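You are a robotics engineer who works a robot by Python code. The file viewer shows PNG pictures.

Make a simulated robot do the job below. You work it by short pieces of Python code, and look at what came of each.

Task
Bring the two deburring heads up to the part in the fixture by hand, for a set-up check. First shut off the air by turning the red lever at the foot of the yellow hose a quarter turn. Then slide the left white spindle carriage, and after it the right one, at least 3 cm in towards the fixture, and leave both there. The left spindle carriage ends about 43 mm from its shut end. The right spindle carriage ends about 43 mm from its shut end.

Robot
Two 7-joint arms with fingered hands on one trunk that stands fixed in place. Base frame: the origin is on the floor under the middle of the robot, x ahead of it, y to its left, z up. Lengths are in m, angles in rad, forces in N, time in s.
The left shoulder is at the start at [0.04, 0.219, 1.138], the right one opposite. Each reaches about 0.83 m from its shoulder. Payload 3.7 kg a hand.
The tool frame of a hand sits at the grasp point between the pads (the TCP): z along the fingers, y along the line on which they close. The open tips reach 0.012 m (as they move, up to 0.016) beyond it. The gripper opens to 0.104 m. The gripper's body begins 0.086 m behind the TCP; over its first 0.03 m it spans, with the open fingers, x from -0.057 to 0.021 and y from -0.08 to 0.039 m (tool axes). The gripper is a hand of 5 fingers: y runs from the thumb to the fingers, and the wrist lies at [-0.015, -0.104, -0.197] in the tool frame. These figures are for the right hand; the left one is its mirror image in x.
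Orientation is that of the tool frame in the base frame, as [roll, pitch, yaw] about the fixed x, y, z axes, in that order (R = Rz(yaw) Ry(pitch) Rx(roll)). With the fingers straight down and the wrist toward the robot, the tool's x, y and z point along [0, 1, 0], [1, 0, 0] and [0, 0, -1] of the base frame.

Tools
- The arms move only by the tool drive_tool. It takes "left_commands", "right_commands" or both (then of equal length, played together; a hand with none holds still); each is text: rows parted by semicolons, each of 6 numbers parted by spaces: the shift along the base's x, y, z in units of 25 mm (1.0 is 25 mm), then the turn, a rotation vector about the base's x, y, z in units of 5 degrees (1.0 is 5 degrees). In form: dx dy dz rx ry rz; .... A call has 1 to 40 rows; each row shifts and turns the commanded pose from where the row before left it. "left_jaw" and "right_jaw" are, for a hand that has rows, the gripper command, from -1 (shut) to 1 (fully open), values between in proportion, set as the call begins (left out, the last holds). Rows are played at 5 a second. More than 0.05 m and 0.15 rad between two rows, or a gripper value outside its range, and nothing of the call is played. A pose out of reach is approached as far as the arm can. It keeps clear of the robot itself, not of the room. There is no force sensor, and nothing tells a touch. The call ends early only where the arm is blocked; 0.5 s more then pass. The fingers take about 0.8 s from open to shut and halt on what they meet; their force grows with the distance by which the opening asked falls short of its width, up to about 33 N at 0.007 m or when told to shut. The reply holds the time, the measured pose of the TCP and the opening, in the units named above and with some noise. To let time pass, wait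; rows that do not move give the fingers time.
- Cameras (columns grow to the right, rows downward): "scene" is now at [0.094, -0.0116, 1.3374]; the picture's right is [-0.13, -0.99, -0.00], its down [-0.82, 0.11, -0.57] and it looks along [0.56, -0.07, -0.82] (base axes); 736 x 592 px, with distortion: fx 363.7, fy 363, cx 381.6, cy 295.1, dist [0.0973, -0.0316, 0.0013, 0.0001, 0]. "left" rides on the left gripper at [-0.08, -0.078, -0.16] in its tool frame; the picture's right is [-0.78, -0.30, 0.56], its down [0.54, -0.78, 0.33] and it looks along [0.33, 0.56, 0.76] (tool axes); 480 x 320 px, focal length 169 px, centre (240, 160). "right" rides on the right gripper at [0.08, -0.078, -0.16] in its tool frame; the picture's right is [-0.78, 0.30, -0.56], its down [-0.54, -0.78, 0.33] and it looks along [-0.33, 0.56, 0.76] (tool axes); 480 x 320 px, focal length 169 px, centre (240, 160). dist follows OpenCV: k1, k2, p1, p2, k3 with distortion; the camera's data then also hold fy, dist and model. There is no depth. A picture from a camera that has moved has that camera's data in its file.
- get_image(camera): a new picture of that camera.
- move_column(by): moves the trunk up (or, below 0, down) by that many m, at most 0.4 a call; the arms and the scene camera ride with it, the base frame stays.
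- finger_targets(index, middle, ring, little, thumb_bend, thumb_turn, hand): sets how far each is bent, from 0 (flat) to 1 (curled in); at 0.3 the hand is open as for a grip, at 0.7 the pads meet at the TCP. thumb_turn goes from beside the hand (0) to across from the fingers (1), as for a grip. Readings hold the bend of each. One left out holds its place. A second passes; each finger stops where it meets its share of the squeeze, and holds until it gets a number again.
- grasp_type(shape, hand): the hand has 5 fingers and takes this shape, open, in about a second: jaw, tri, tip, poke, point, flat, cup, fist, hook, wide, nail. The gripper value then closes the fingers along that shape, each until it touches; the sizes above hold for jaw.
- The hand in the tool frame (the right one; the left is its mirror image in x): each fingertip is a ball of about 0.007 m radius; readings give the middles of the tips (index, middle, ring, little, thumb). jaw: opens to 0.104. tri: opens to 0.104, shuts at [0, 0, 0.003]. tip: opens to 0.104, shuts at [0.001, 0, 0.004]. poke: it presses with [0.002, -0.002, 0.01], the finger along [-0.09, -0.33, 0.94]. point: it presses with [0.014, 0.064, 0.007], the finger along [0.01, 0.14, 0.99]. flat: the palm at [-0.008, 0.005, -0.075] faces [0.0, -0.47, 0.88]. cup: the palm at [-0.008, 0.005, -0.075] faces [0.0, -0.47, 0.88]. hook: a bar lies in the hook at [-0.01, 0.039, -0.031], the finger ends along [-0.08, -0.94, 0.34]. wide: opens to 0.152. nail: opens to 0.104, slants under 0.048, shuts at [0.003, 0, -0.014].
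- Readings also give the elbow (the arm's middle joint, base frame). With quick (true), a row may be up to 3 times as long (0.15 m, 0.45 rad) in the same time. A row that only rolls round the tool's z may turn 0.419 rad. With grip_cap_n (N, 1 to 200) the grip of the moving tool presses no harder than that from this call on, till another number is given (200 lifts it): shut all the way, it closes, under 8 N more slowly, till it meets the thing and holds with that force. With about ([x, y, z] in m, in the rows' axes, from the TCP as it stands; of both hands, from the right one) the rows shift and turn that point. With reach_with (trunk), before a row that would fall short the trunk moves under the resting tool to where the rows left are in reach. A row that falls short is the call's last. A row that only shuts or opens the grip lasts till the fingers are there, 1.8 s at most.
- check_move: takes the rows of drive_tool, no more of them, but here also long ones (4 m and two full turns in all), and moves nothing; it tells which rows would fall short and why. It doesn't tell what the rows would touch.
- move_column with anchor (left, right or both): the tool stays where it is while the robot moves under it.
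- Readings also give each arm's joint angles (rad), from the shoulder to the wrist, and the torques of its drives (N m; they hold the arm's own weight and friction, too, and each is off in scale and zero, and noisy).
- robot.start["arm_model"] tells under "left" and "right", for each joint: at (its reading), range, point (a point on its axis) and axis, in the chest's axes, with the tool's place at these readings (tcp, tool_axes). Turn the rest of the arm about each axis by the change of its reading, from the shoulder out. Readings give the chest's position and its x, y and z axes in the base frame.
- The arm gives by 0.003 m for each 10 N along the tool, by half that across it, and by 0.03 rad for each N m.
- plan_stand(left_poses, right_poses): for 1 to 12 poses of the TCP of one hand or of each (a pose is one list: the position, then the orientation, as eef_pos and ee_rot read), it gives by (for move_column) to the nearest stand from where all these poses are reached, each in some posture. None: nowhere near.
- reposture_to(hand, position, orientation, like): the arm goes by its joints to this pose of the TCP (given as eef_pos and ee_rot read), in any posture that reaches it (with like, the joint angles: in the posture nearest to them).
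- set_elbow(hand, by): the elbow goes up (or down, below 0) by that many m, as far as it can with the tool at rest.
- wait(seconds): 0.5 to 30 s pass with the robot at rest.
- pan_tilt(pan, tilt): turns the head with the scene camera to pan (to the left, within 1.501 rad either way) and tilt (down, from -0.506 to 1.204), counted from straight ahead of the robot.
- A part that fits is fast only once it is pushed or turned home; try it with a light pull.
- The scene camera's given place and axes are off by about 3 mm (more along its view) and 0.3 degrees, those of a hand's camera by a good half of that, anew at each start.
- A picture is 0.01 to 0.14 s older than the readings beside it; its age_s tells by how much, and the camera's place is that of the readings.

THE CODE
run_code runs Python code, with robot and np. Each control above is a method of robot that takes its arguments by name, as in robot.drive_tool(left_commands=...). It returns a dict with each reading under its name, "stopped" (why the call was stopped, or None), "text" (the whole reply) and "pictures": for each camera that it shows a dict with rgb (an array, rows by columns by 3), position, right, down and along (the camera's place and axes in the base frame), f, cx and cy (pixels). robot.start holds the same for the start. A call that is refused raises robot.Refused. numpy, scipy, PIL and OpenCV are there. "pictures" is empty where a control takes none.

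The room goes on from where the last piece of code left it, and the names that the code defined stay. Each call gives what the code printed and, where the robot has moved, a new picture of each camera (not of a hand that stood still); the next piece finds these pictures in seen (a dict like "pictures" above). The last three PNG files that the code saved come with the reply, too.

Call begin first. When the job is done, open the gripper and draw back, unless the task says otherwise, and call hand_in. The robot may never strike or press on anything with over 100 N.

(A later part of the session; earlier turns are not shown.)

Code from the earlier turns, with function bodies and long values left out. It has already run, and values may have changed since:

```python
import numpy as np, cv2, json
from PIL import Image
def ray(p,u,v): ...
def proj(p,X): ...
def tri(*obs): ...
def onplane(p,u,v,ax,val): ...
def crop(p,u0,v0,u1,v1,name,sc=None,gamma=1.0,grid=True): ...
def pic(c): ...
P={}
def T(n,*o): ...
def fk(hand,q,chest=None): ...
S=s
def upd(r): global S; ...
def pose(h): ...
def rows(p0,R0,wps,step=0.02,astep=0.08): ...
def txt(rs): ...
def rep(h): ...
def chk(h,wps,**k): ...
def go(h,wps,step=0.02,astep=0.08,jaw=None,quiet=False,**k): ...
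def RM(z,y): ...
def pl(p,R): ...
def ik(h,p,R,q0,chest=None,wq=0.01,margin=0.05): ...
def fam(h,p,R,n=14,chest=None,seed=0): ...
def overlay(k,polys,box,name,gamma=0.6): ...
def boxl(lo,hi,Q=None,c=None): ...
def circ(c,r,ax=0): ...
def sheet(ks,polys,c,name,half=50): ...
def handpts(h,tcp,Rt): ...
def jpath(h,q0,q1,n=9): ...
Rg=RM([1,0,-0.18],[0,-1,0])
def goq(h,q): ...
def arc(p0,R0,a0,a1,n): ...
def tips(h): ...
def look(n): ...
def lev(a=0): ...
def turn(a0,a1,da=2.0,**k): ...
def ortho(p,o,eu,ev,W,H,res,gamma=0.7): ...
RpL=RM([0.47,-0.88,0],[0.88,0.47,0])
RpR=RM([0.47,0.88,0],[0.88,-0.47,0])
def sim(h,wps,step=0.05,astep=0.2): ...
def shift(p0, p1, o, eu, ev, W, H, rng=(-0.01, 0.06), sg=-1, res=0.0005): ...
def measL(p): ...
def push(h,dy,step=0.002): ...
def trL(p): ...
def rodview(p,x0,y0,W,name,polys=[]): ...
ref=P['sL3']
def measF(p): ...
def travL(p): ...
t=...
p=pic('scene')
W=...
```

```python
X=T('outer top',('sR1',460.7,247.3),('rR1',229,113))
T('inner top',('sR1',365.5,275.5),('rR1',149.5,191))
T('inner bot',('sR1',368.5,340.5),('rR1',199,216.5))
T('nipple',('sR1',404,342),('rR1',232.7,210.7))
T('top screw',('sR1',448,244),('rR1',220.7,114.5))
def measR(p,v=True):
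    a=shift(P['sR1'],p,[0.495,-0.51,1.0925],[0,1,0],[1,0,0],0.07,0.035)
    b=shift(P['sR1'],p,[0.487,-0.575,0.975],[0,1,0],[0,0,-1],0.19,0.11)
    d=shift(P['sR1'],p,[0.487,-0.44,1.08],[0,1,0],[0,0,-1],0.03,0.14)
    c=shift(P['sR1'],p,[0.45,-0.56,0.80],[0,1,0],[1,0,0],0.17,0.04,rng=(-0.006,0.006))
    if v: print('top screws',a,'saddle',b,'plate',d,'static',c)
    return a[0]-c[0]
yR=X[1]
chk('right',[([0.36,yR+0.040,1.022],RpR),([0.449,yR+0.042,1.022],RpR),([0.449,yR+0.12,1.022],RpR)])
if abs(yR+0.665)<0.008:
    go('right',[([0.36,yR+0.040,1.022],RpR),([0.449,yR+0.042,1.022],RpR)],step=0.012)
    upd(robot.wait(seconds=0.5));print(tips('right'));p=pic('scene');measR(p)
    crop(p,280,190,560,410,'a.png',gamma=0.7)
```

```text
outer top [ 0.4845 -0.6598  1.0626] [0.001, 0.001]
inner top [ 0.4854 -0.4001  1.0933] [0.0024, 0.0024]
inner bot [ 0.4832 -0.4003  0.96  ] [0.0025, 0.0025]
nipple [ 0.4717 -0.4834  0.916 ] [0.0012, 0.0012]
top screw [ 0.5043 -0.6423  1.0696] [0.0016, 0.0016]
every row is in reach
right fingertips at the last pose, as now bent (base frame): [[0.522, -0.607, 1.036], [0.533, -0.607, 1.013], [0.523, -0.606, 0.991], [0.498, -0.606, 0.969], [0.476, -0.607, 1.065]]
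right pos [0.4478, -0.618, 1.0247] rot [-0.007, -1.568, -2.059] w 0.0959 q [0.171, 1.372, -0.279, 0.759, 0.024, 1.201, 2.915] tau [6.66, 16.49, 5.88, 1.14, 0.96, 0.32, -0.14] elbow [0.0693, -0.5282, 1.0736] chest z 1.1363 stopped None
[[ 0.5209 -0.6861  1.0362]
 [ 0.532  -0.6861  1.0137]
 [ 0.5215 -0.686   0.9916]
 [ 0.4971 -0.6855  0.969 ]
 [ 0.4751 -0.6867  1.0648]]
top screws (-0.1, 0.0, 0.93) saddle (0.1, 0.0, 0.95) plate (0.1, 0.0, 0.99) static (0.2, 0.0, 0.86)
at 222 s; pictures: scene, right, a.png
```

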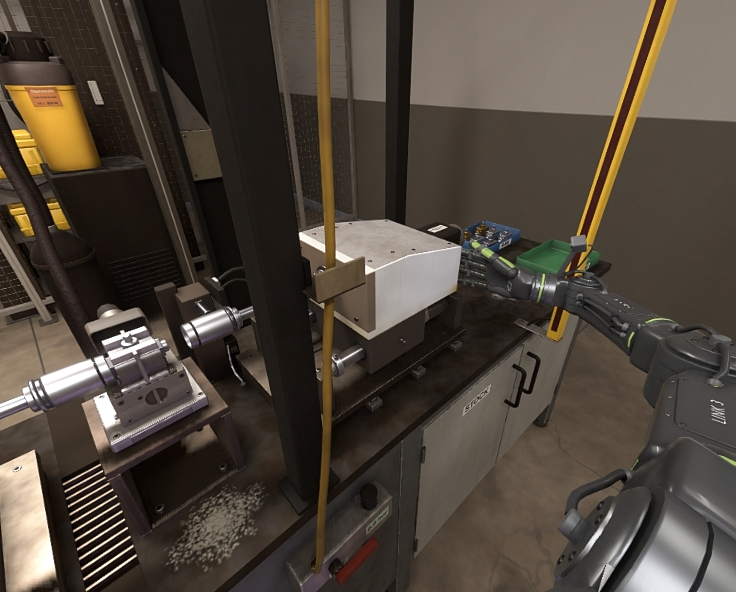

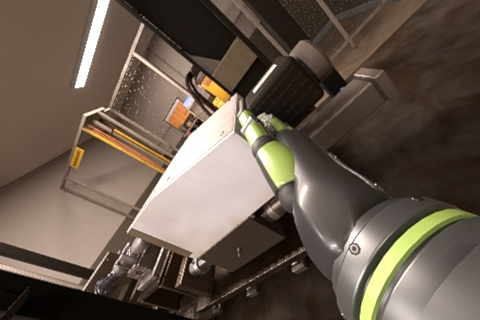

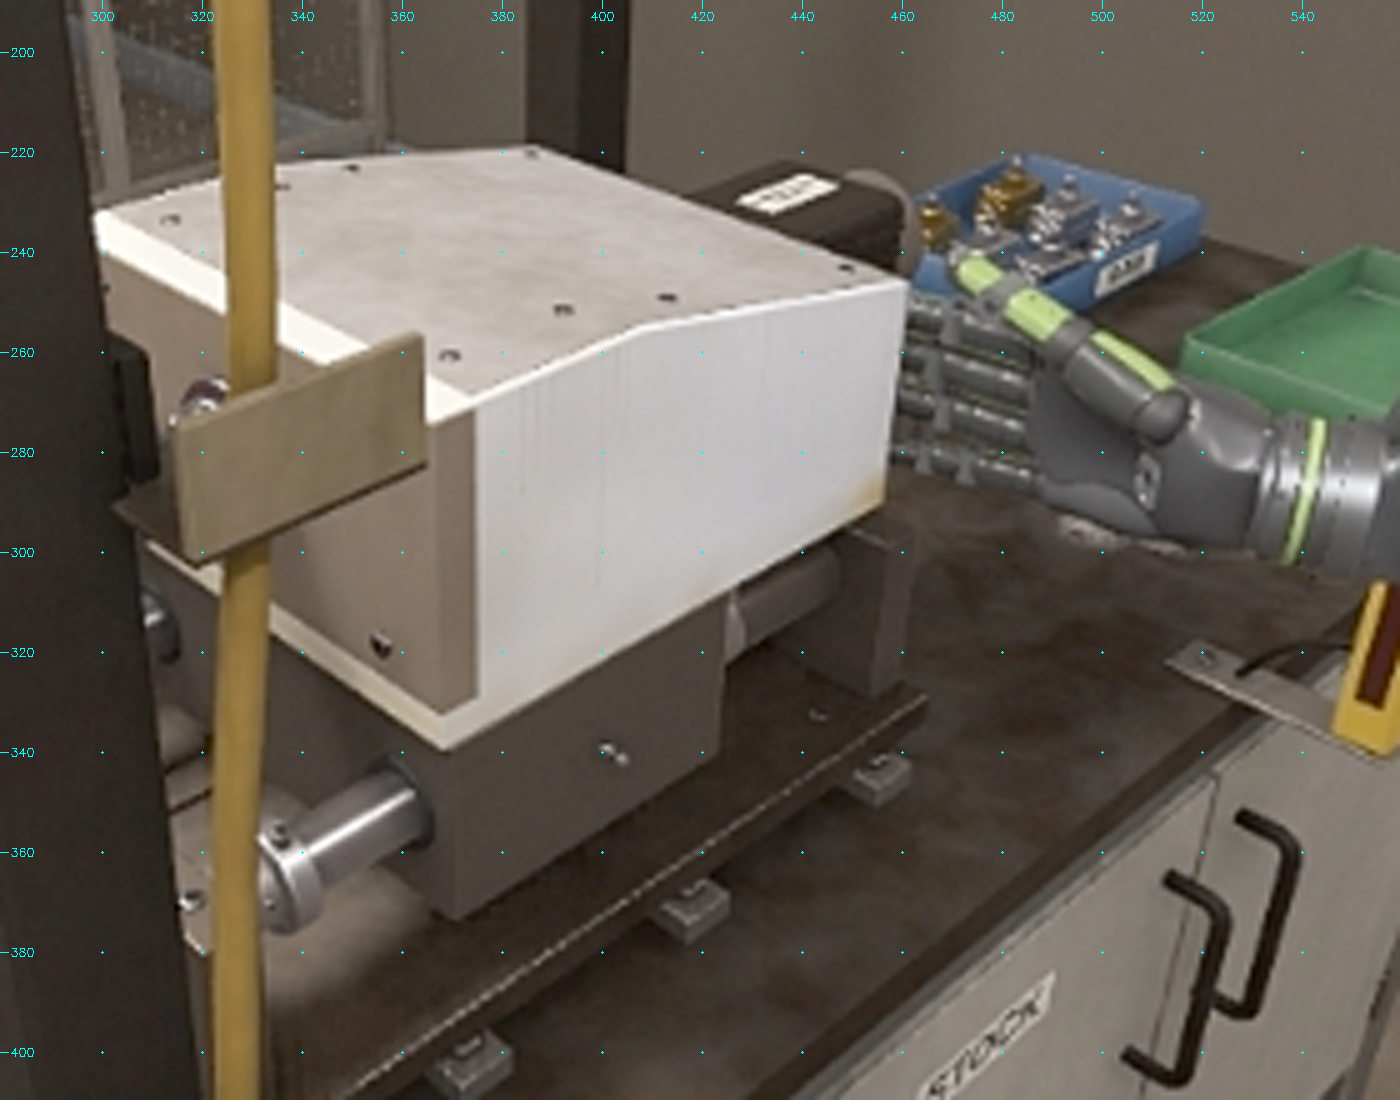

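```python
push('right',0.018);p=pic('scene');measR(p)
for i in range(9):
    push('right',0.006);p=pic('scene');t=measR(p)
    if S['right_joint torques'][3]>19 or t>20 or S['stopped']: break
crop(p,160,190,560,430,'a.png',gamma=0.7)
```

```text
right [0.4488, -0.6012, 1.0248] tau [5.55, 16.93, 6.28, 1.01, 0.97, 0.46, -0.15] bend [0.0, 0.0, 0.0, 0.01, 0.7, 0.0] tipy [-0.669  -0.669  -0.6689 -0.6684 -0.6696] None
top screws (-0.4, 0.5, 0.93) saddle (0.0, 0.0, 0.95) plate (-0.0, 0.0, 0.99) static (0.1, 0.0, 0.87)
right [0.4495, -0.5975, 1.0241] tau [4.98, 15.54, 5.47, 3.04, 0.48, 1.56, -0.09] bend [0.0, 0.0, 0.0, 0.0, 0.7, 0.0] tipy [-0.6663 -0.6683 -0.6666 -0.6661 -0.6658] None
top screws (-0.2, 0.0, 0.91) saddle (0.2, 0.0, 0.94) plate (-0.1, 0.0, 0.99) static (0.1, -0.5, 0.89)
right [0.4492, -0.5966, 1.0239] tau [5.22, 16.2, 5.89, 5.21, 0.03, 2.73, 0.03] bend [0.0, 0.0, 0.0, 0.0, 0.7, 0.0] tipy [-0.6667 -0.6671 -0.6692 -0.6659 -0.6651] None
top screws (-0.5, 0.5, 0.91) saddle (0.4, 0.0, 0.95) plate (0.0, 0.0, 0.98) static (0.5, 0.0, 0.88)
right [0.4508, -0.593, 1.0225] tau [5.36, 15.59, 5.81, 5.04, -1.11, 3.11, -0.13] bend [0.0, 0.0, 0.0, 0.0, 0.7, 0.0] tipy [-0.6661 -0.6664 -0.6677 -0.6691 -0.6618] None
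top screws (-0.3, 0.0, 0.92) saddle (0.0, 0.0, 0.95) plate (-0.2, 0.0, 0.98) static (-0.1, 0.0, 0.81)
right [0.4523, -0.5908, 1.023] tau [4.41, 15.42, 5.73, 7.03, -2.12, 4.55, -0.07] bend [0.0, 0.0, 0.0, 0.0, 0.7, 0.0] tipy [-0.6643 -0.6638 -0.6638 -0.6626 -0.6598] None
top screws (5.1, 0.0, 0.91) saddle (5.1, 0.0, 0.94) plate (5.1, 0.0, 0.99) static (0.5, 0.0, 0.87)
right [0.4535, -0.5834, 1.0236] tau [5.23, 15.59, 6.6, 6.05, -1.98, 4.5, -0.1] bend [0.0, 0.0, 0.0, 0.0, 0.7, 0.0] tipy [-0.6533 -0.6548 -0.653  -0.6532 -0.6525] None
top screws (12.4, 0.0, 0.77) saddle (12.4, 0.0, 0.9) plate (12.7, 0.0, 0.98) static (0.5, 0.0, 0.87)
right [0.4512, -0.5758, 1.023] tau [4.81, 14.85, 6.47, 5.71, -2.03, 4.33, -0.09] bend [0.0, 0.0, 0.0, 0.0, 0.7, 0.0] tipy [-0.6456 -0.647  -0.6471 -0.6465 -0.6448] None
top screws (19.6, 0.0, 0.66) saddle (20.0, 0.0, 0.91) plate (20.1, 0.0, 0.95) static (0.5, 0.0, 0.86)
right [0.4517, -0.5697, 1.0225] tau [4.86, 14.78, 6.46, 5.76, -2.26, 4.34, -0.11] bend [0.0, 0.0, 0.0, 0.0, 0.7, 0.0] tipy [-0.6397 -0.6407 -0.6409 -0.6405 -0.6385] None
top screws (25.6, 0.0, 0.59) saddle (25.9, 0.0, 0.91) plate (25.8, 0.0, 0.88) static (0.1, 0.0, 0.83)
at 232 s; pictures: scene, right, a.png
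```

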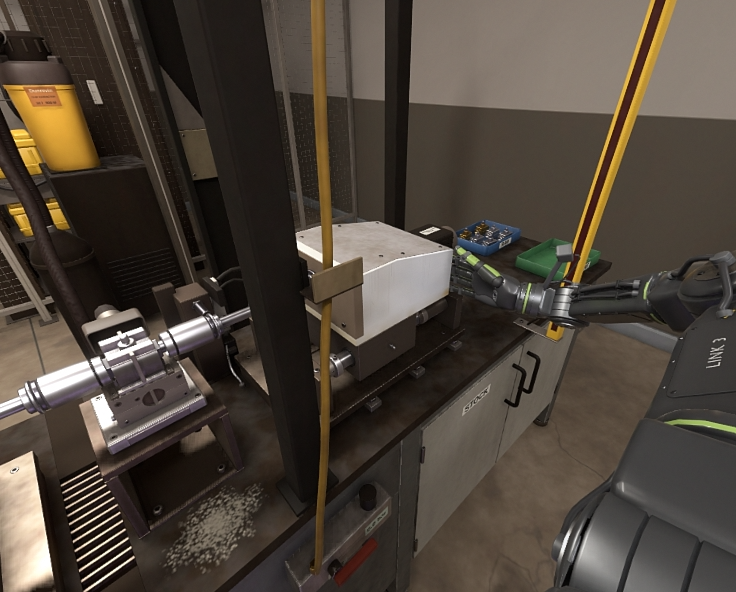

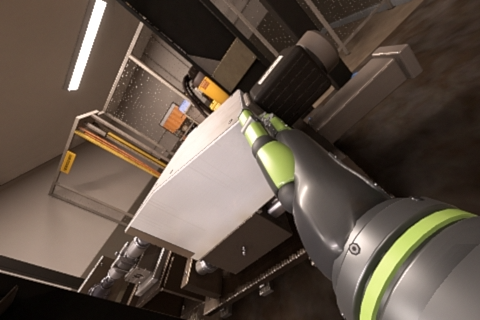

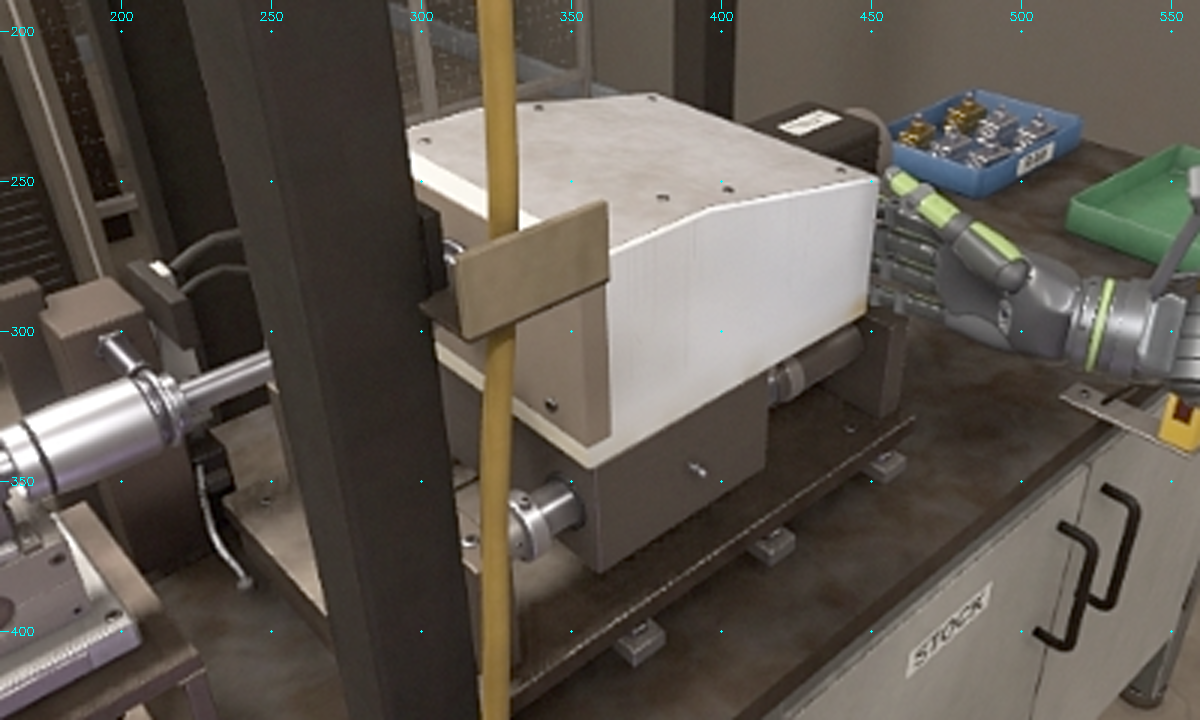

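```python
def travR(p):
    b=shift(P['sR1'],p,[0.485,-0.575,0.975],[0,1,0],[0,0,-1],0.19,0.11)
    c=shift(P['sR1'],p,[0.45,-0.56,0.80],[0,1,0],[1,0,0],0.17,0.04,rng=(-0.006,0.006))
    return round(b[0]-c[0]*0.5,1),b[2]
for i in range(16):
    push('right',0.004 if t<38 else 0.0025,0.001);upd(robot.wait(seconds=0.5));p=pic('scene');t,c=travR(p);print(t,c)
    if abs(S['right_joint torques'][5])>10.5 or t>43 or S['stopped']: break
measR(p)
crop(p,0,190,560,450,'a.png',gamma=0.7)
```

```text
right [0.4529, -0.5656, 1.0227] tau [4.87, 15.58, 6.25, 5.57, -2.39, 4.41, -0.1] bend [0.0, 0.0, 0.01, 0.0, 0.7, 0.0] tipy [-0.6358 -0.6366 -0.6358 -0.6361 -0.6346] None
29.8 0.89
right [0.4511, -0.5646, 1.0232] tau [5.71, 15.56, 6.35, 6.74, -2.4, 4.75, -0.15] bend [0.0, 0.0, 0.0, 0.01, 0.7, 0.0] tipy [-0.6349 -0.6358 -0.6351 -0.6347 -0.6335] None
32.1 0.9
right [0.4508, -0.5609, 1.0236] tau [5.87, 15.2, 7.14, 7.39, -2.56, 4.86, -0.14] bend [0.0, 0.0, 0.0, 0.0, 0.7, 0.0] tipy [-0.6347 -0.6359 -0.6352 -0.6344 -0.6299] None
32.4 0.88
right [0.4523, -0.5611, 1.0221] tau [5.31, 14.16, 7.64, 9.13, -3.83, 5.95, -0.1] bend [0.0, 0.0, 0.0, 0.0, 0.7, 0.0] tipy [-0.634  -0.6341 -0.6344 -0.6328 -0.6303] None
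33.1 0.9
right [0.453, -0.558, 1.0232] tau [5.3, 14.13, 7.16, 10.66, -4.19, 6.08, -0.12] bend [0.0, 0.0, 0.0, 0.0, 0.7, 0.0] tipy [-0.6302 -0.6319 -0.6308 -0.6297 -0.6271] None
35.6 0.88
right [0.4514, -0.5546, 1.0222] tau [5.13, 14.2, 7.67, 11.72, -4.54, 6.51, -0.09] bend [0.0, 0.0, 0.0, 0.0, 0.7, 0.0] tipy [-0.6265 -0.6294 -0.6268 -0.6268 -0.6237] None
38.0 0.87
right [0.4523, -0.5537, 1.0217] tau [5.27, 13.69, 7.21, 12.16, -4.73, 6.41, -0.1] bend [0.0, 0.0, 0.0, 0.0, 0.7, 0.0] tipy [-0.6258 -0.6277 -0.6271 -0.626  -0.6229] None
38.8 0.87
right [0.4522, -0.5518, 1.0215] tau [4.64, 12.95, 8.24, 12.8, -5.12, 6.71, -0.06] bend [0.0, 0.0, 0.0, 0.0, 0.7, 0.0] tipy [-0.6249 -0.627  -0.6252 -0.6256 -0.621 ] None
41.3 0.85
right [0.453, -0.5506, 1.0223] tau [4.74, 13.18, 8.37, 13.11, -5.26, 6.99, -0.08] bend [0.0, 0.0, 0.0, 0.0, 0.7, 0.0] tipy [-0.6239 -0.6252 -0.624  -0.6222 -0.6198] None
42.4 0.85
right [0.4531, -0.5488, 1.0213] tau [4.92, 13.18, 7.57, 14.3, -5.77, 6.93, -0.15] bend [0.0, 0.0, 0.0, 0.0, 0.7, 0.0] tipy [-0.623  -0.6239 -0.6227 -0.6233 -0.6182] None
43.8 0.85
top screws (44.1, 0.0, 0.52) saddle (44.0, 0.0, 0.84) plate (44.5, 0.0, 0.77) static (0.3, 0.0, 0.8)
at 250 s; pictures: scene, right, a.png
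```

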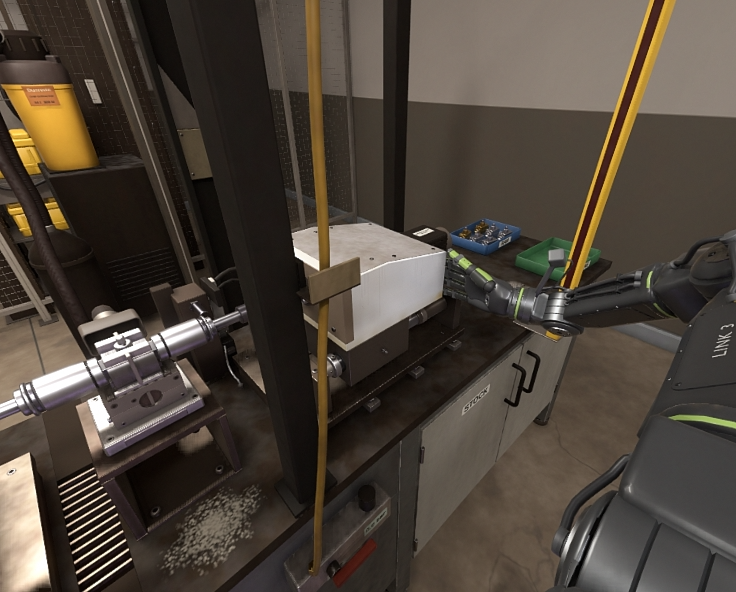

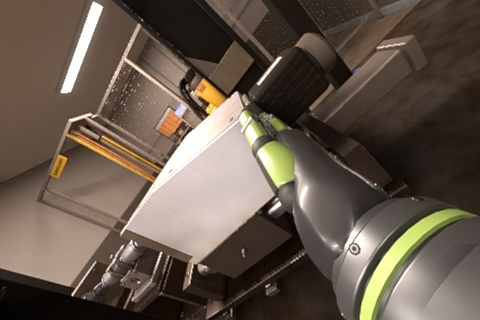

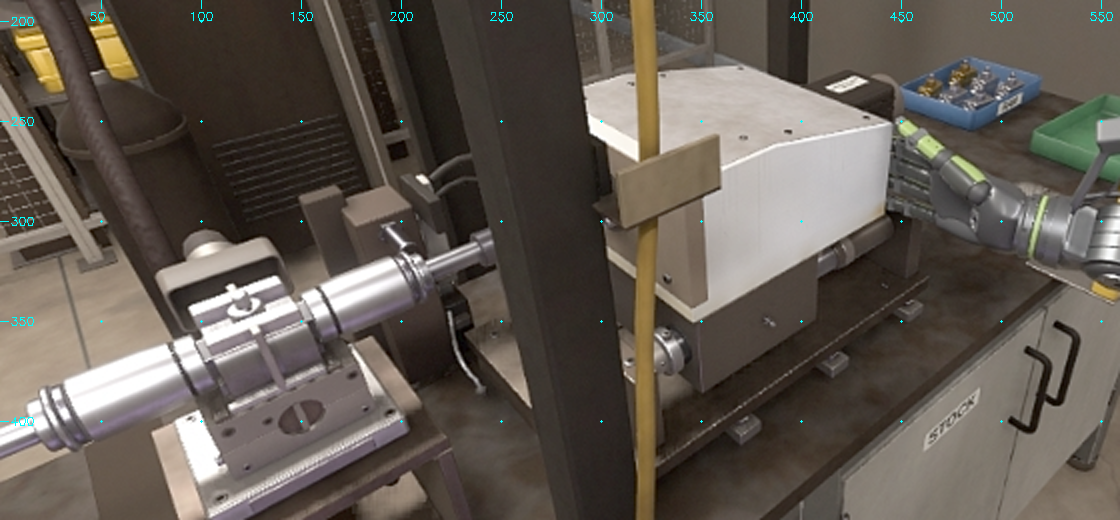

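```python
for i in range(7):
    push('right',-0.008,0.0007);p=pic('scene');print(travR(p))
upd(robot.wait(seconds=5));p=pic('scene');print(travR(p));measR(p)
```

```text
right [0.4533, -0.5507, 1.0227] tau [4.42, 13.5, 7.79, 9.99, -4.28, 5.94, -0.11] bend [0.01, 0.01, 0.0, 0.01, 0.7, 0.0] tipy [-0.621  -0.623  -0.6221 -0.6216 -0.62  ] None
(44.3, 0.85)
right [0.4514, -0.5536, 1.023] tau [5.46, 14.46, 7.08, 5.79, -2.42, 4.29, -0.24] bend [0.01, 0.0, 0.01, 0.02, 0.7, 0.0] tipy [-0.6225 -0.6235 -0.6242 -0.6235 -0.6227] None
(44.0, 0.86)
right [0.4504, -0.5538, 1.0234] tau [5.71, 15.03, 6.75, 0.83, -0.65, 2.5, -0.25] bend [0.01, 0.0, 0.0, 0.01, 0.7, 0.0] tipy [-0.6223 -0.6236 -0.6233 -0.6228 -0.6227] None
(44.4, 0.86)
right [0.4495, -0.5583, 1.0243] tau [6.15, 15.91, 6.32, -1.45, 0.42, 1.3, -0.15] bend [0.02, 0.0, 0.0, 0.0, 0.7, 0.0] tipy [-0.6235 -0.6258 -0.6263 -0.6263 -0.6267] None
(44.2, 0.85)
right [0.4474, -0.5663, 1.0246] tau [5.73, 15.22, 6.15, -1.73, 0.76, 0.74, -0.1] bend [0.01, 0.0, 0.0, 0.0, 0.7, 0.0] tipy [-0.6344 -0.6335 -0.6341 -0.634  -0.6346] None
(44.2, 0.85)
right [0.4484, -0.5733, 1.0242] tau [5.64, 14.93, 5.86, -1.58, 0.76, 0.75, -0.08] bend [0.01, 0.0, 0.0, 0.0, 0.7, 0.0] tipy [-0.6414 -0.6405 -0.6411 -0.641  -0.6416] None
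(44.0, 0.85)
right [0.449, -0.5822, 1.0261] tau [6.33, 15.31, 6.03, -1.46, 0.79, 0.56, -0.07] bend [0.01, 0.0, 0.0, 0.0, 0.7, 0.0] tipy [-0.65   -0.6492 -0.6499 -0.6498 -0.6503] None
(44.1, 0.85)
(44.0, 0.85)
top screws (43.9, 0.5, 0.54) saddle (44.2, 0.0, 0.84) plate (44.6, 0.0, 0.77) static (0.2, 0.0, 0.86)
at 274 s; pictures: scene, right
```

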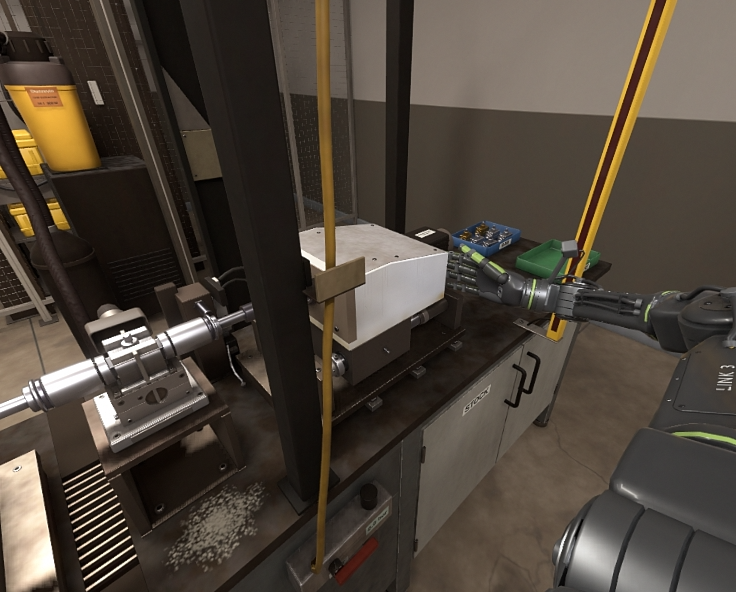

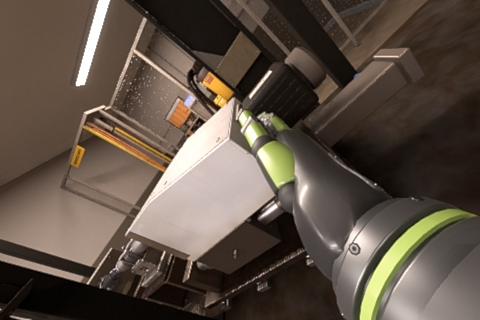

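```python
go('right',[([0.449,-0.60,1.022],RpR),([0.29,-0.58,1.02],RpR)],step=0.012)
go('left',[([0.29,0.43,1.022],RpL)],step=0.012)
upd(robot.wait(seconds=20))
p=pic('scene');print('right',travR(p));measR(p)
upd(robot.pan_tilt(pan=0.6,tilt=0.55));p=pic('scene');print('left',travL(p));measL(p);crop(p,0,100,736,592,'b.png',sc=2,gamma=0.8,grid=False)
upd(robot.pan_tilt(pan=-0.133,tilt=0.965));p=pic('scene')
Image.fromarray(np.vstack([cv2.resize(x['rgb'][:430],None,fx=1.6,fy=1.6,interpolation=cv2.INTER_CUBIC) for x in (P['s0'],p)])).save('a.png')
print(tips('left'),tips('right'))
```

```text
right pos [0.2895, -0.5807, 1.0175] rot [-2.971, -1.569, 0.914] w 0.0959 q [-0.154, 1.934, -1.281, 1.311, 1.23, 1.669, 2.194] tau [2.8, 16.29, 2.03, -2.48, 0.67, 0.93, -0.18] elbow [0.0583, -0.524, 1.2301] chest z 1.1351 stopped None
left pos [0.2901, 0.4318, 1.0229] rot [2.173, 1.57, 1.091] w 0.0961 q [2.318, 2.562, -2.065, 1.981, 2.41, -0.937, 0.262] tau [-2.76, -6.8, 6.73, 3.48, 0.7, 0.4, 0.01] elbow [-0.1391, 0.4082, 0.9567] chest z 1.1373 stopped None
right (44.1, 0.83)
top screws (44.2, 0.5, 0.55) saddle (44.2, 0.0, 0.83) plate (44.6, 0.0, 0.77) static (0.2, 0.0, 0.84)
left 38.8
sticker (38.7, 0.0, 0.98) top screws (38.6, 0.0, 0.85) static (-0.1, 0.0, 0.95)
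[[0.3626 0.4987 1.0354]
 [0.3749 0.4992 1.0114]
 [0.3652 0.4992 0.991 ]
 [0.3393 0.4984 0.9683]
 [0.3175 0.4987 1.0639]] [[ 0.3617 -0.6475  1.029 ]
 [ 0.3732 -0.6466  1.0066]
 [ 0.3638 -0.6474  0.9841]
 [ 0.3384 -0.6475  0.9632]
 [ 0.3157 -0.648   1.0574]]
at 303 s; pictures: scene, right, left, b.png, a.png
```

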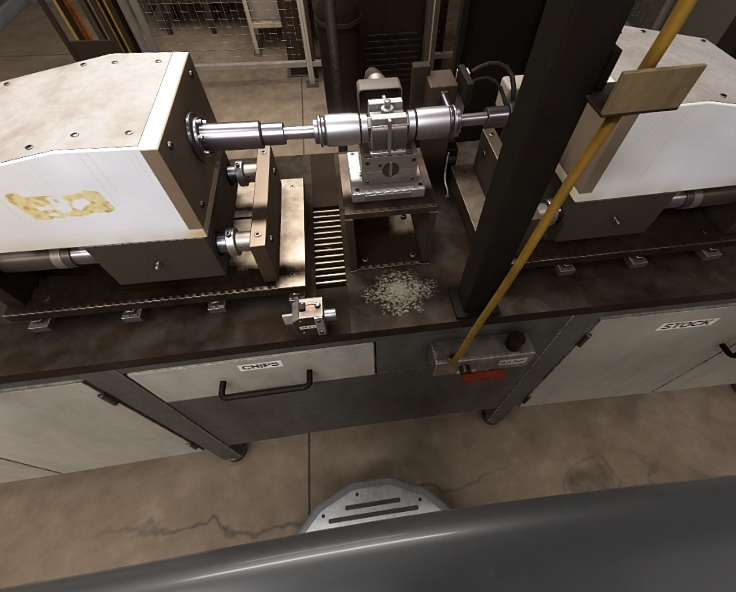

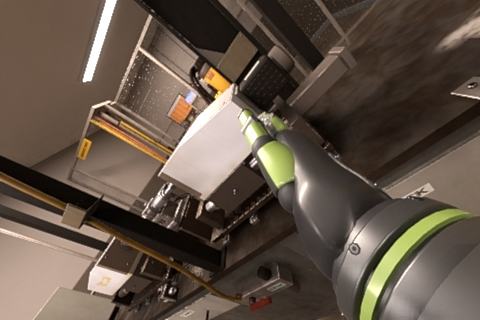

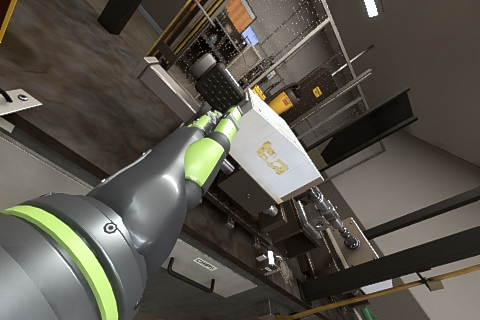

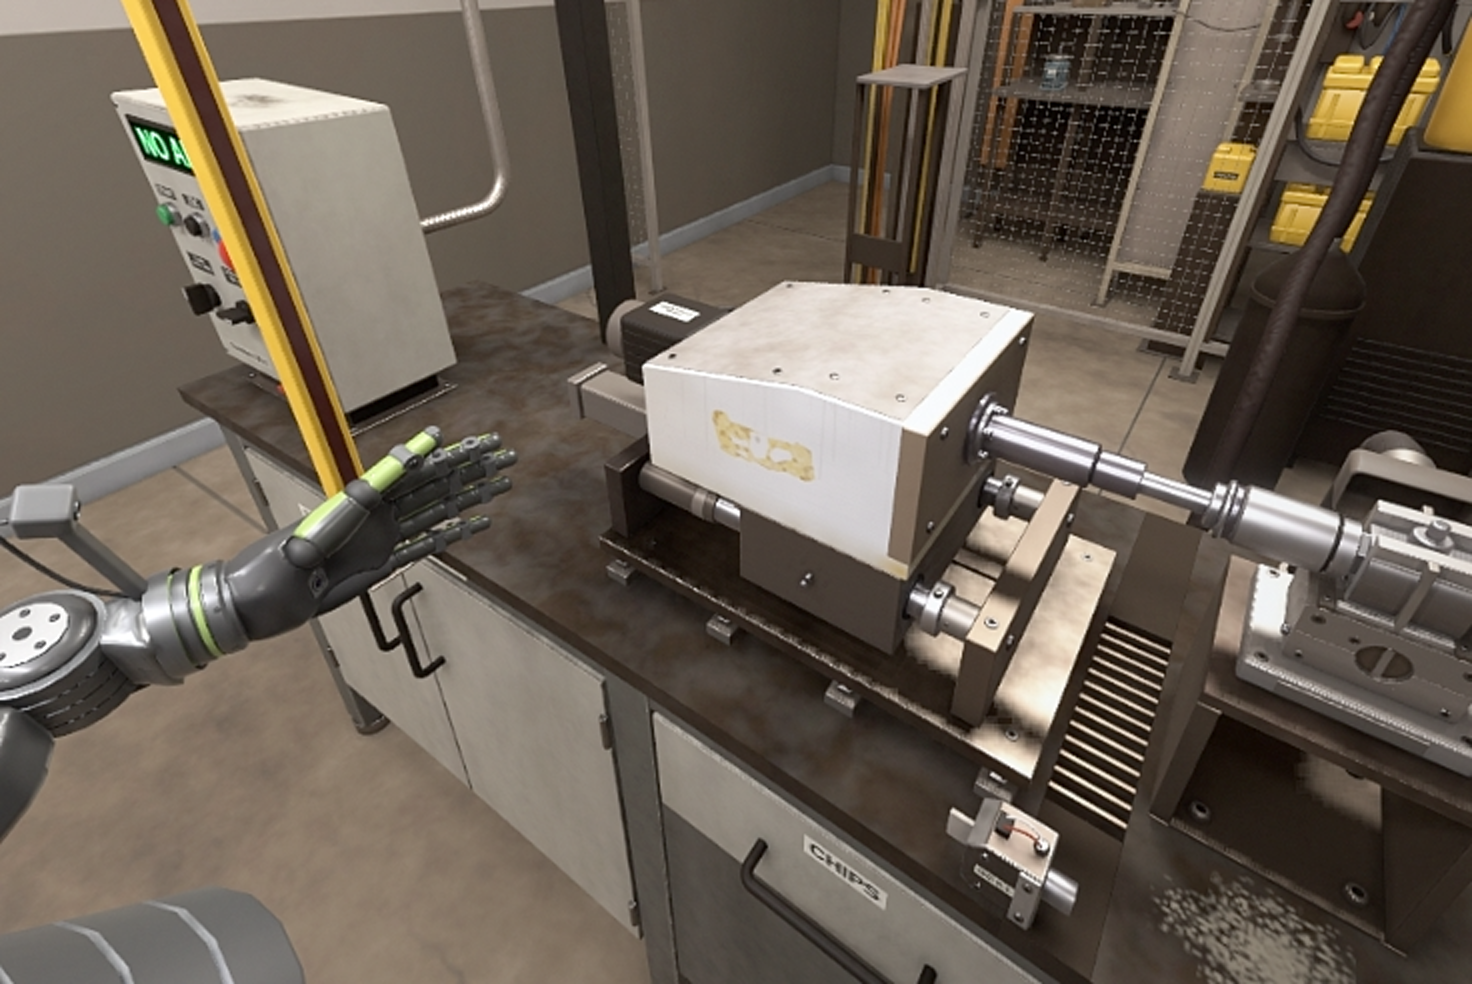

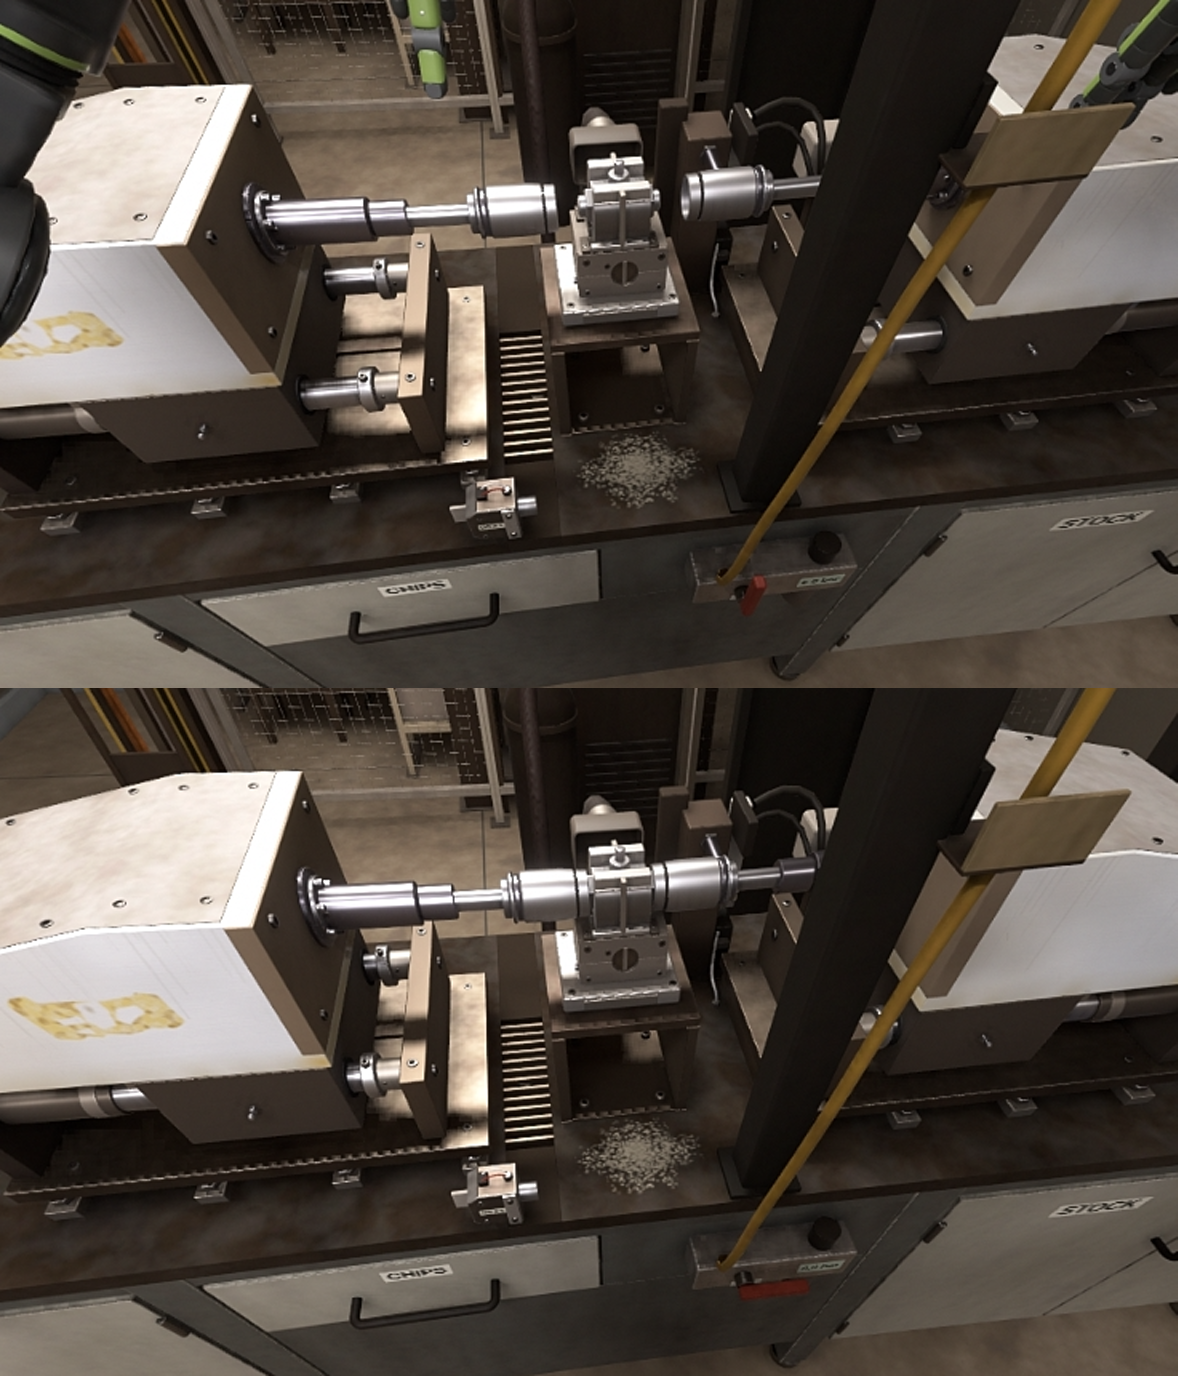

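```python
upd(robot.pan_tilt(pan=0.25,tilt=0.58));p=pic('scene');print(travL(p));measF(p)
def clampsh(p): return shift(ref,p,[0.604,-0.062,1.075],[0,-1,0],[0,0,-1],0.05,0.07,rng=(-0.006,0.006))
print('clamp',clampsh(p))
upd(robot.wait(seconds=30));p=pic('scene');print(travL(p));measF(p)
im=np.vstack([ortho(q,[0.604,0.12,1.08],[0,-1,0],[0,0,-1],0.35,0.09,0.00025,gamma=1) for q in (P['sC0'],ref,p)])
for i in range(0,1400,80): cv2.line(im,(i,0),(i,1080),(0,255,0),1);cv2.putText(im,'%d'%round(120-i*0.25),(i+2,22),0,.4,(0,255,0),1)
Image.fromarray(im).save('a.png')
```

```text
38.8
   head (-0.4, -0.5, 0.88) partR (4.7, 3.5, 0.46) fix (-0.3, -0.5, 0.93)
clamp (-0.5, -0.5, 0.96)
38.7
   head (-0.1, -0.5, 0.88) partR (5.0, 4.0, 0.46) fix (-0.1, -0.5, 0.84)
at 334 s; pictures: scene, a.png
```

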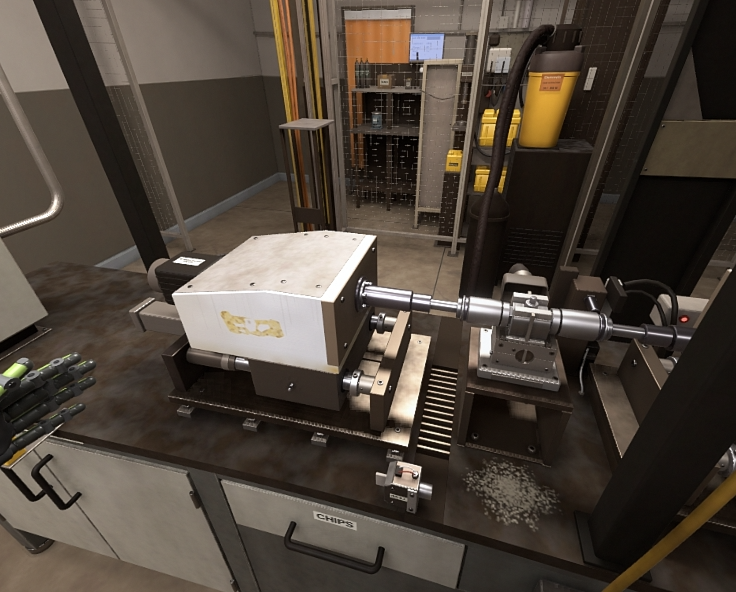

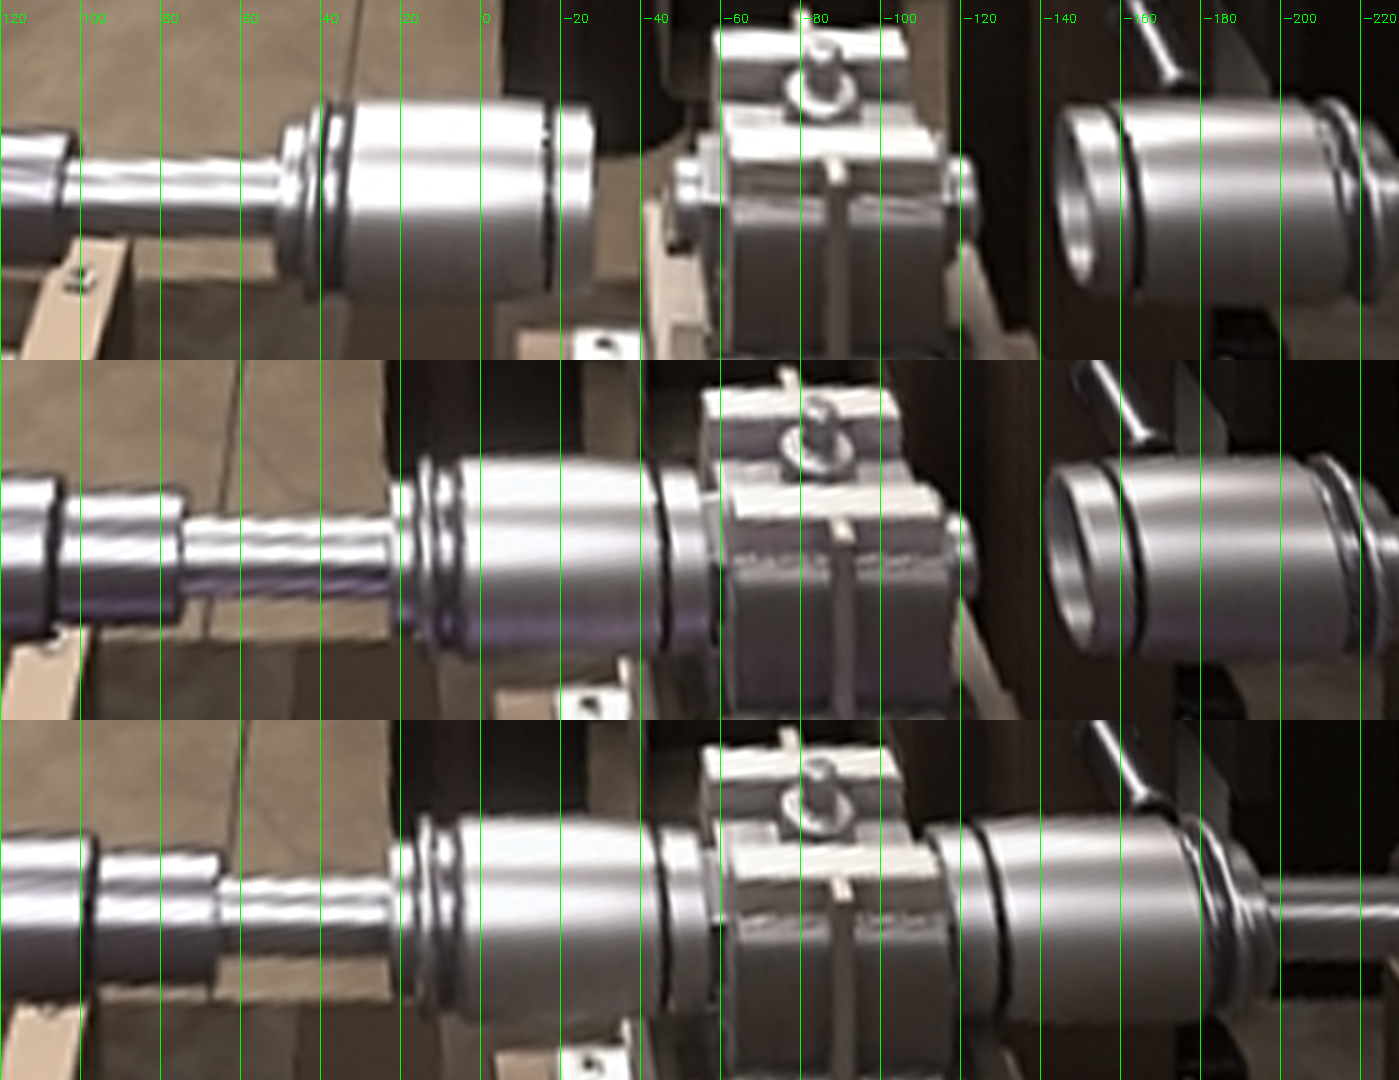

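```python
upd(robot.pan_tilt(pan=0.6,tilt=0.55));print(S['time_s'],travL(pic('scene')))
for i in range(2):
    push('left',-0.02,0.0005);push('left',0.02,0.0005);print(S['time_s'],travL(pic('scene')))
```

```text
335.7 38.7
left [0.2905, 0.4134, 1.0222] tau [-3.59, -6.04, 6.78, 3.17, 0.63, 0.45, -0.02] bend [0.0, 0.0, 0.0, 0.0, 0.7, 0.0] tipy [0.4802 0.4807 0.4807 0.4799 0.4802] None
left [0.2908, 0.4329, 1.0211] tau [-3.62, -5.85, 7.0, 3.91, 0.66, 0.43, 0.04] bend [0.0, 0.0, 0.0, 0.0, 0.7, 0.0] tipy [0.4997 0.5002 0.5002 0.4994 0.4997] None
352.2 38.8
left [0.2906, 0.4127, 1.0216] tau [-3.87, -5.37, 6.77, 3.7, 0.58, 0.48, 0.1] bend [0.0, 0.0, 0.0, 0.0, 0.7, 0.0] tipy [0.4794 0.4798 0.4798 0.4791 0.4795] None
left [0.2899, 0.4323, 1.0208] tau [-2.86, -6.63, 7.14, 2.95, 0.65, 0.41, 0.01] bend [0.0, 0.0, 0.0, 0.0, 0.7, 0.0] tipy [0.4991 0.4996 0.4996 0.4988 0.4991] None
368.5 38.7
at 369 s; pictures: scene
```

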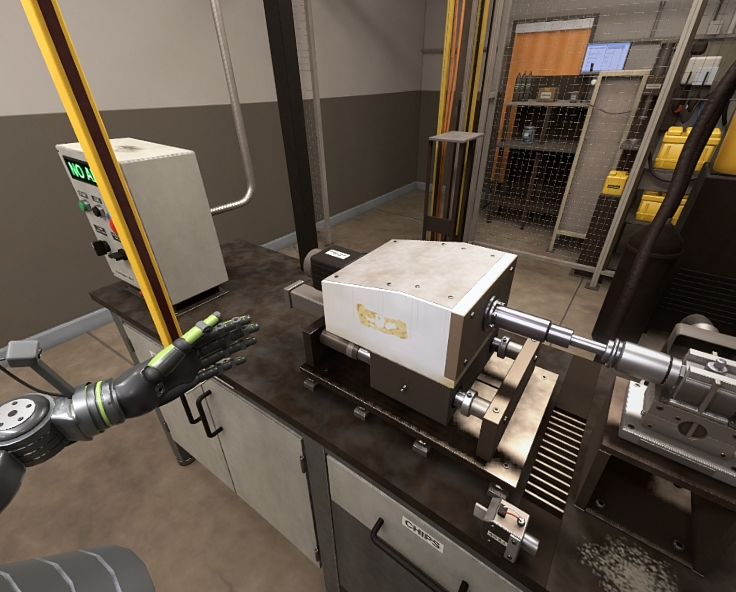

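```python
go('left',[([0.36,0.425,1.022],RpL),([0.449,0.41,1.022],RpL)],step=0.012)
push('left',-0.022,0.003);push('left',-0.028,0.002);p=pic('scene');t=travL(p);print(t)
for i in range(10):
    if t>42.4 or S['left_joint torques'][3]>25: break
    push('left',-0.003 if t<41 else -0.002,0.001);upd(robot.wait(seconds=0.5));p=pic('scene');t=travL(p);print(t)
upd(robot.wait(seconds=3))
for i in range(8):
    push('left',0.007,0.0005);p=pic('scene');print(travL(p))
upd(robot.wait(seconds=3));p=pic('scene');print(travL(p))
```

```text
left pos [0.45, 0.4093, 1.0232] rot [2.173, 1.57, 1.093] w 0.0961 q [2.747, 2.244, -2.555, 1.81, 2.241, -0.621, 0.38] tau [1.99, -10.43, 7.6, 4.12, 0.4, 0.62, 0.03] elbow [-0.0152, 0.4714, 0.959] chest z 1.1371 stopped None
left [0.4498, 0.3885, 1.0226] tau [1.99, -10.11, 6.36, 5.31, 0.47, 0.54, 0.09] bend [0.0, 0.0, 0.0, 0.0, 0.7, 0.0] tipy [0.4561 0.4573 0.4562 0.4566 0.4554] None
left [0.4521, 0.3793, 1.0204] tau [1.89, -8.35, -5.36, 16.77, 2.54, -3.26, 0.3] bend [0.0, 0.0, 0.0, 0.0, 0.7, 0.0] tipy [0.4547 0.4547 0.4543 0.4541 0.4475] None
38.7
left [0.4528, 0.3809, 1.0223] tau [1.51, -8.37, -8.17, 19.6, 3.17, -4.12, 0.29] bend [0.0, 0.0, 0.0, 0.0, 0.7, 0.0] tipy [0.4553 0.4552 0.4535 0.4537 0.4491] None
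38.8
left [0.4538, 0.3786, 1.0213] tau [1.8, -7.24, -9.93, 20.42, 3.56, -4.56, 0.3] bend [0.0, 0.0, 0.0, 0.0, 0.7, 0.0] tipy [0.4518 0.4538 0.4532 0.4505 0.4468] None
40.5
left [0.4519, 0.3779, 1.0218] tau [1.99, -6.73, -10.66, 21.3, 3.94, -4.83, 0.3] bend [0.0, 0.0, 0.0, 0.0, 0.7, 0.0] tipy [0.4512 0.4524 0.4528 0.4504 0.4461] None
42.2
left [0.4528, 0.3767, 1.0206] tau [2.26, -6.83, -11.09, 21.2, 4.05, -4.7, 0.13] bend [0.0, 0.0, 0.0, 0.0, 0.7, 0.0] tipy [0.4499 0.4511 0.4499 0.4496 0.445 ] None
42.9
left [0.4525, 0.3785, 1.0214] tau [2.26, -8.3, -8.23, 17.82, 3.19, -4.09, 0.13] bend [0.01, 0.0, 0.01, 0.02, 0.7, 0.0] tipy [0.4504 0.4513 0.4504 0.4488 0.4468] None
43.4
left [0.4519, 0.3799, 1.021] tau [1.68, -7.81, -4.18, 15.21, 2.41, -3.16, 0.05] bend [0.01, 0.0, 0.01, 0.01, 0.7, 0.0] tipy [0.4506 0.4532 0.4516 0.4505 0.4479] None
43.4
left [0.4503, 0.3813, 1.0233] tau [2.11, -9.45, -0.44, 11.64, 1.57, -1.81, 0.01] bend [0.01, 0.0, 0.01, 0.01, 0.7, 0.0] tipy [0.4504 0.4512 0.4511 0.4503 0.4493] None
43.4
left [0.4488, 0.3822, 1.0219] tau [2.39, -9.07, 2.69, 7.41, 0.91, -0.92, -0.02] bend [0.01, 0.0, 0.0, 0.01, 0.7, 0.0] tipy [0.4502 0.4508 0.4508 0.4502 0.45  ] None
43.3
left [0.4486, 0.3854, 1.0231] tau [2.08, -8.87, 5.06, 6.01, 0.49, 0.27, 0.03] bend [0.0, 0.0, 0.0, 0.0, 0.7, 0.0] tipy [0.4519 0.4526 0.454  0.453  0.4526] None
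43.1
left [0.4485, 0.3904, 1.0232] tau [2.58, -9.82, 7.23, 3.98, 0.52, 0.61, -0.03] bend [0.0, 0.0, 0.0, 0.0, 0.7, 0.0] tipy [0.4565 0.4569 0.4584 0.4576 0.4574] None
40.7
left [0.4499, 0.3977, 1.0228] tau [2.5, -10.04, 6.76, 3.94, 0.47, 0.57, 0.11] bend [0.0, 0.0, 0.0, 0.0, 0.7, 0.0] tipy [0.4638 0.4642 0.4657 0.4649 0.4647] None
40.7
left [0.4494, 0.404, 1.0229] tau [2.18, -9.4, 7.57, 3.6, 0.49, 0.59, -0.02] bend [0.0, 0.0, 0.0, 0.0, 0.7, 0.0] tipy [0.47   0.4703 0.4718 0.471  0.471 ] None
40.7
40.7
at 415 s; pictures: scene, left
```

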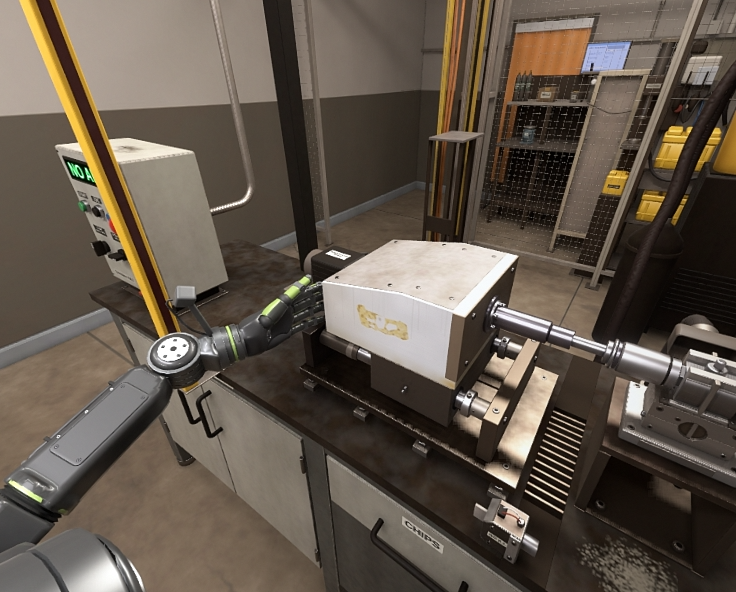

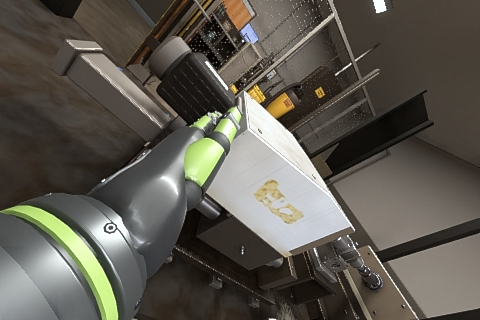

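```python
go('left',[([0.449,0.425,1.022],RpL),([0.30,0.43,1.022],RpL)],step=0.012)
upd(robot.wait(seconds=30));print('left',travL(pic('scene')))
upd(robot.pan_tilt(pan=-0.75,tilt=0.55));print('right',travR(pic('scene')))
upd(robot.pan_tilt(pan=-0.133,tilt=0.9));p=pic('scene');crop(p,0,0,736,460,'a.png',sc=2,gamma=0.75,grid=False)
upd(robot.pan_tilt(pan=0.6,tilt=0.55));print('left',travL(pic('scene')),S['left_width'],S['right_width'])
```

```text
left pos [0.3, 0.4315, 1.0225] rot [-2.468, 1.563, 2.734] w 0.096 q [2.325, 2.534, -2.086, 1.976, 2.405, -0.911, 0.269] tau [-2.32, -6.63, 6.58, 2.95, 0.66, 0.35, 0.02] elbow [-0.1362, 0.4175, 0.9604] chest z 1.137 stopped None
left 40.7
right (42.0, 0.85)
left 40.7 0.096 0.0959
at 453 s; pictures: scene, left, a.png
```

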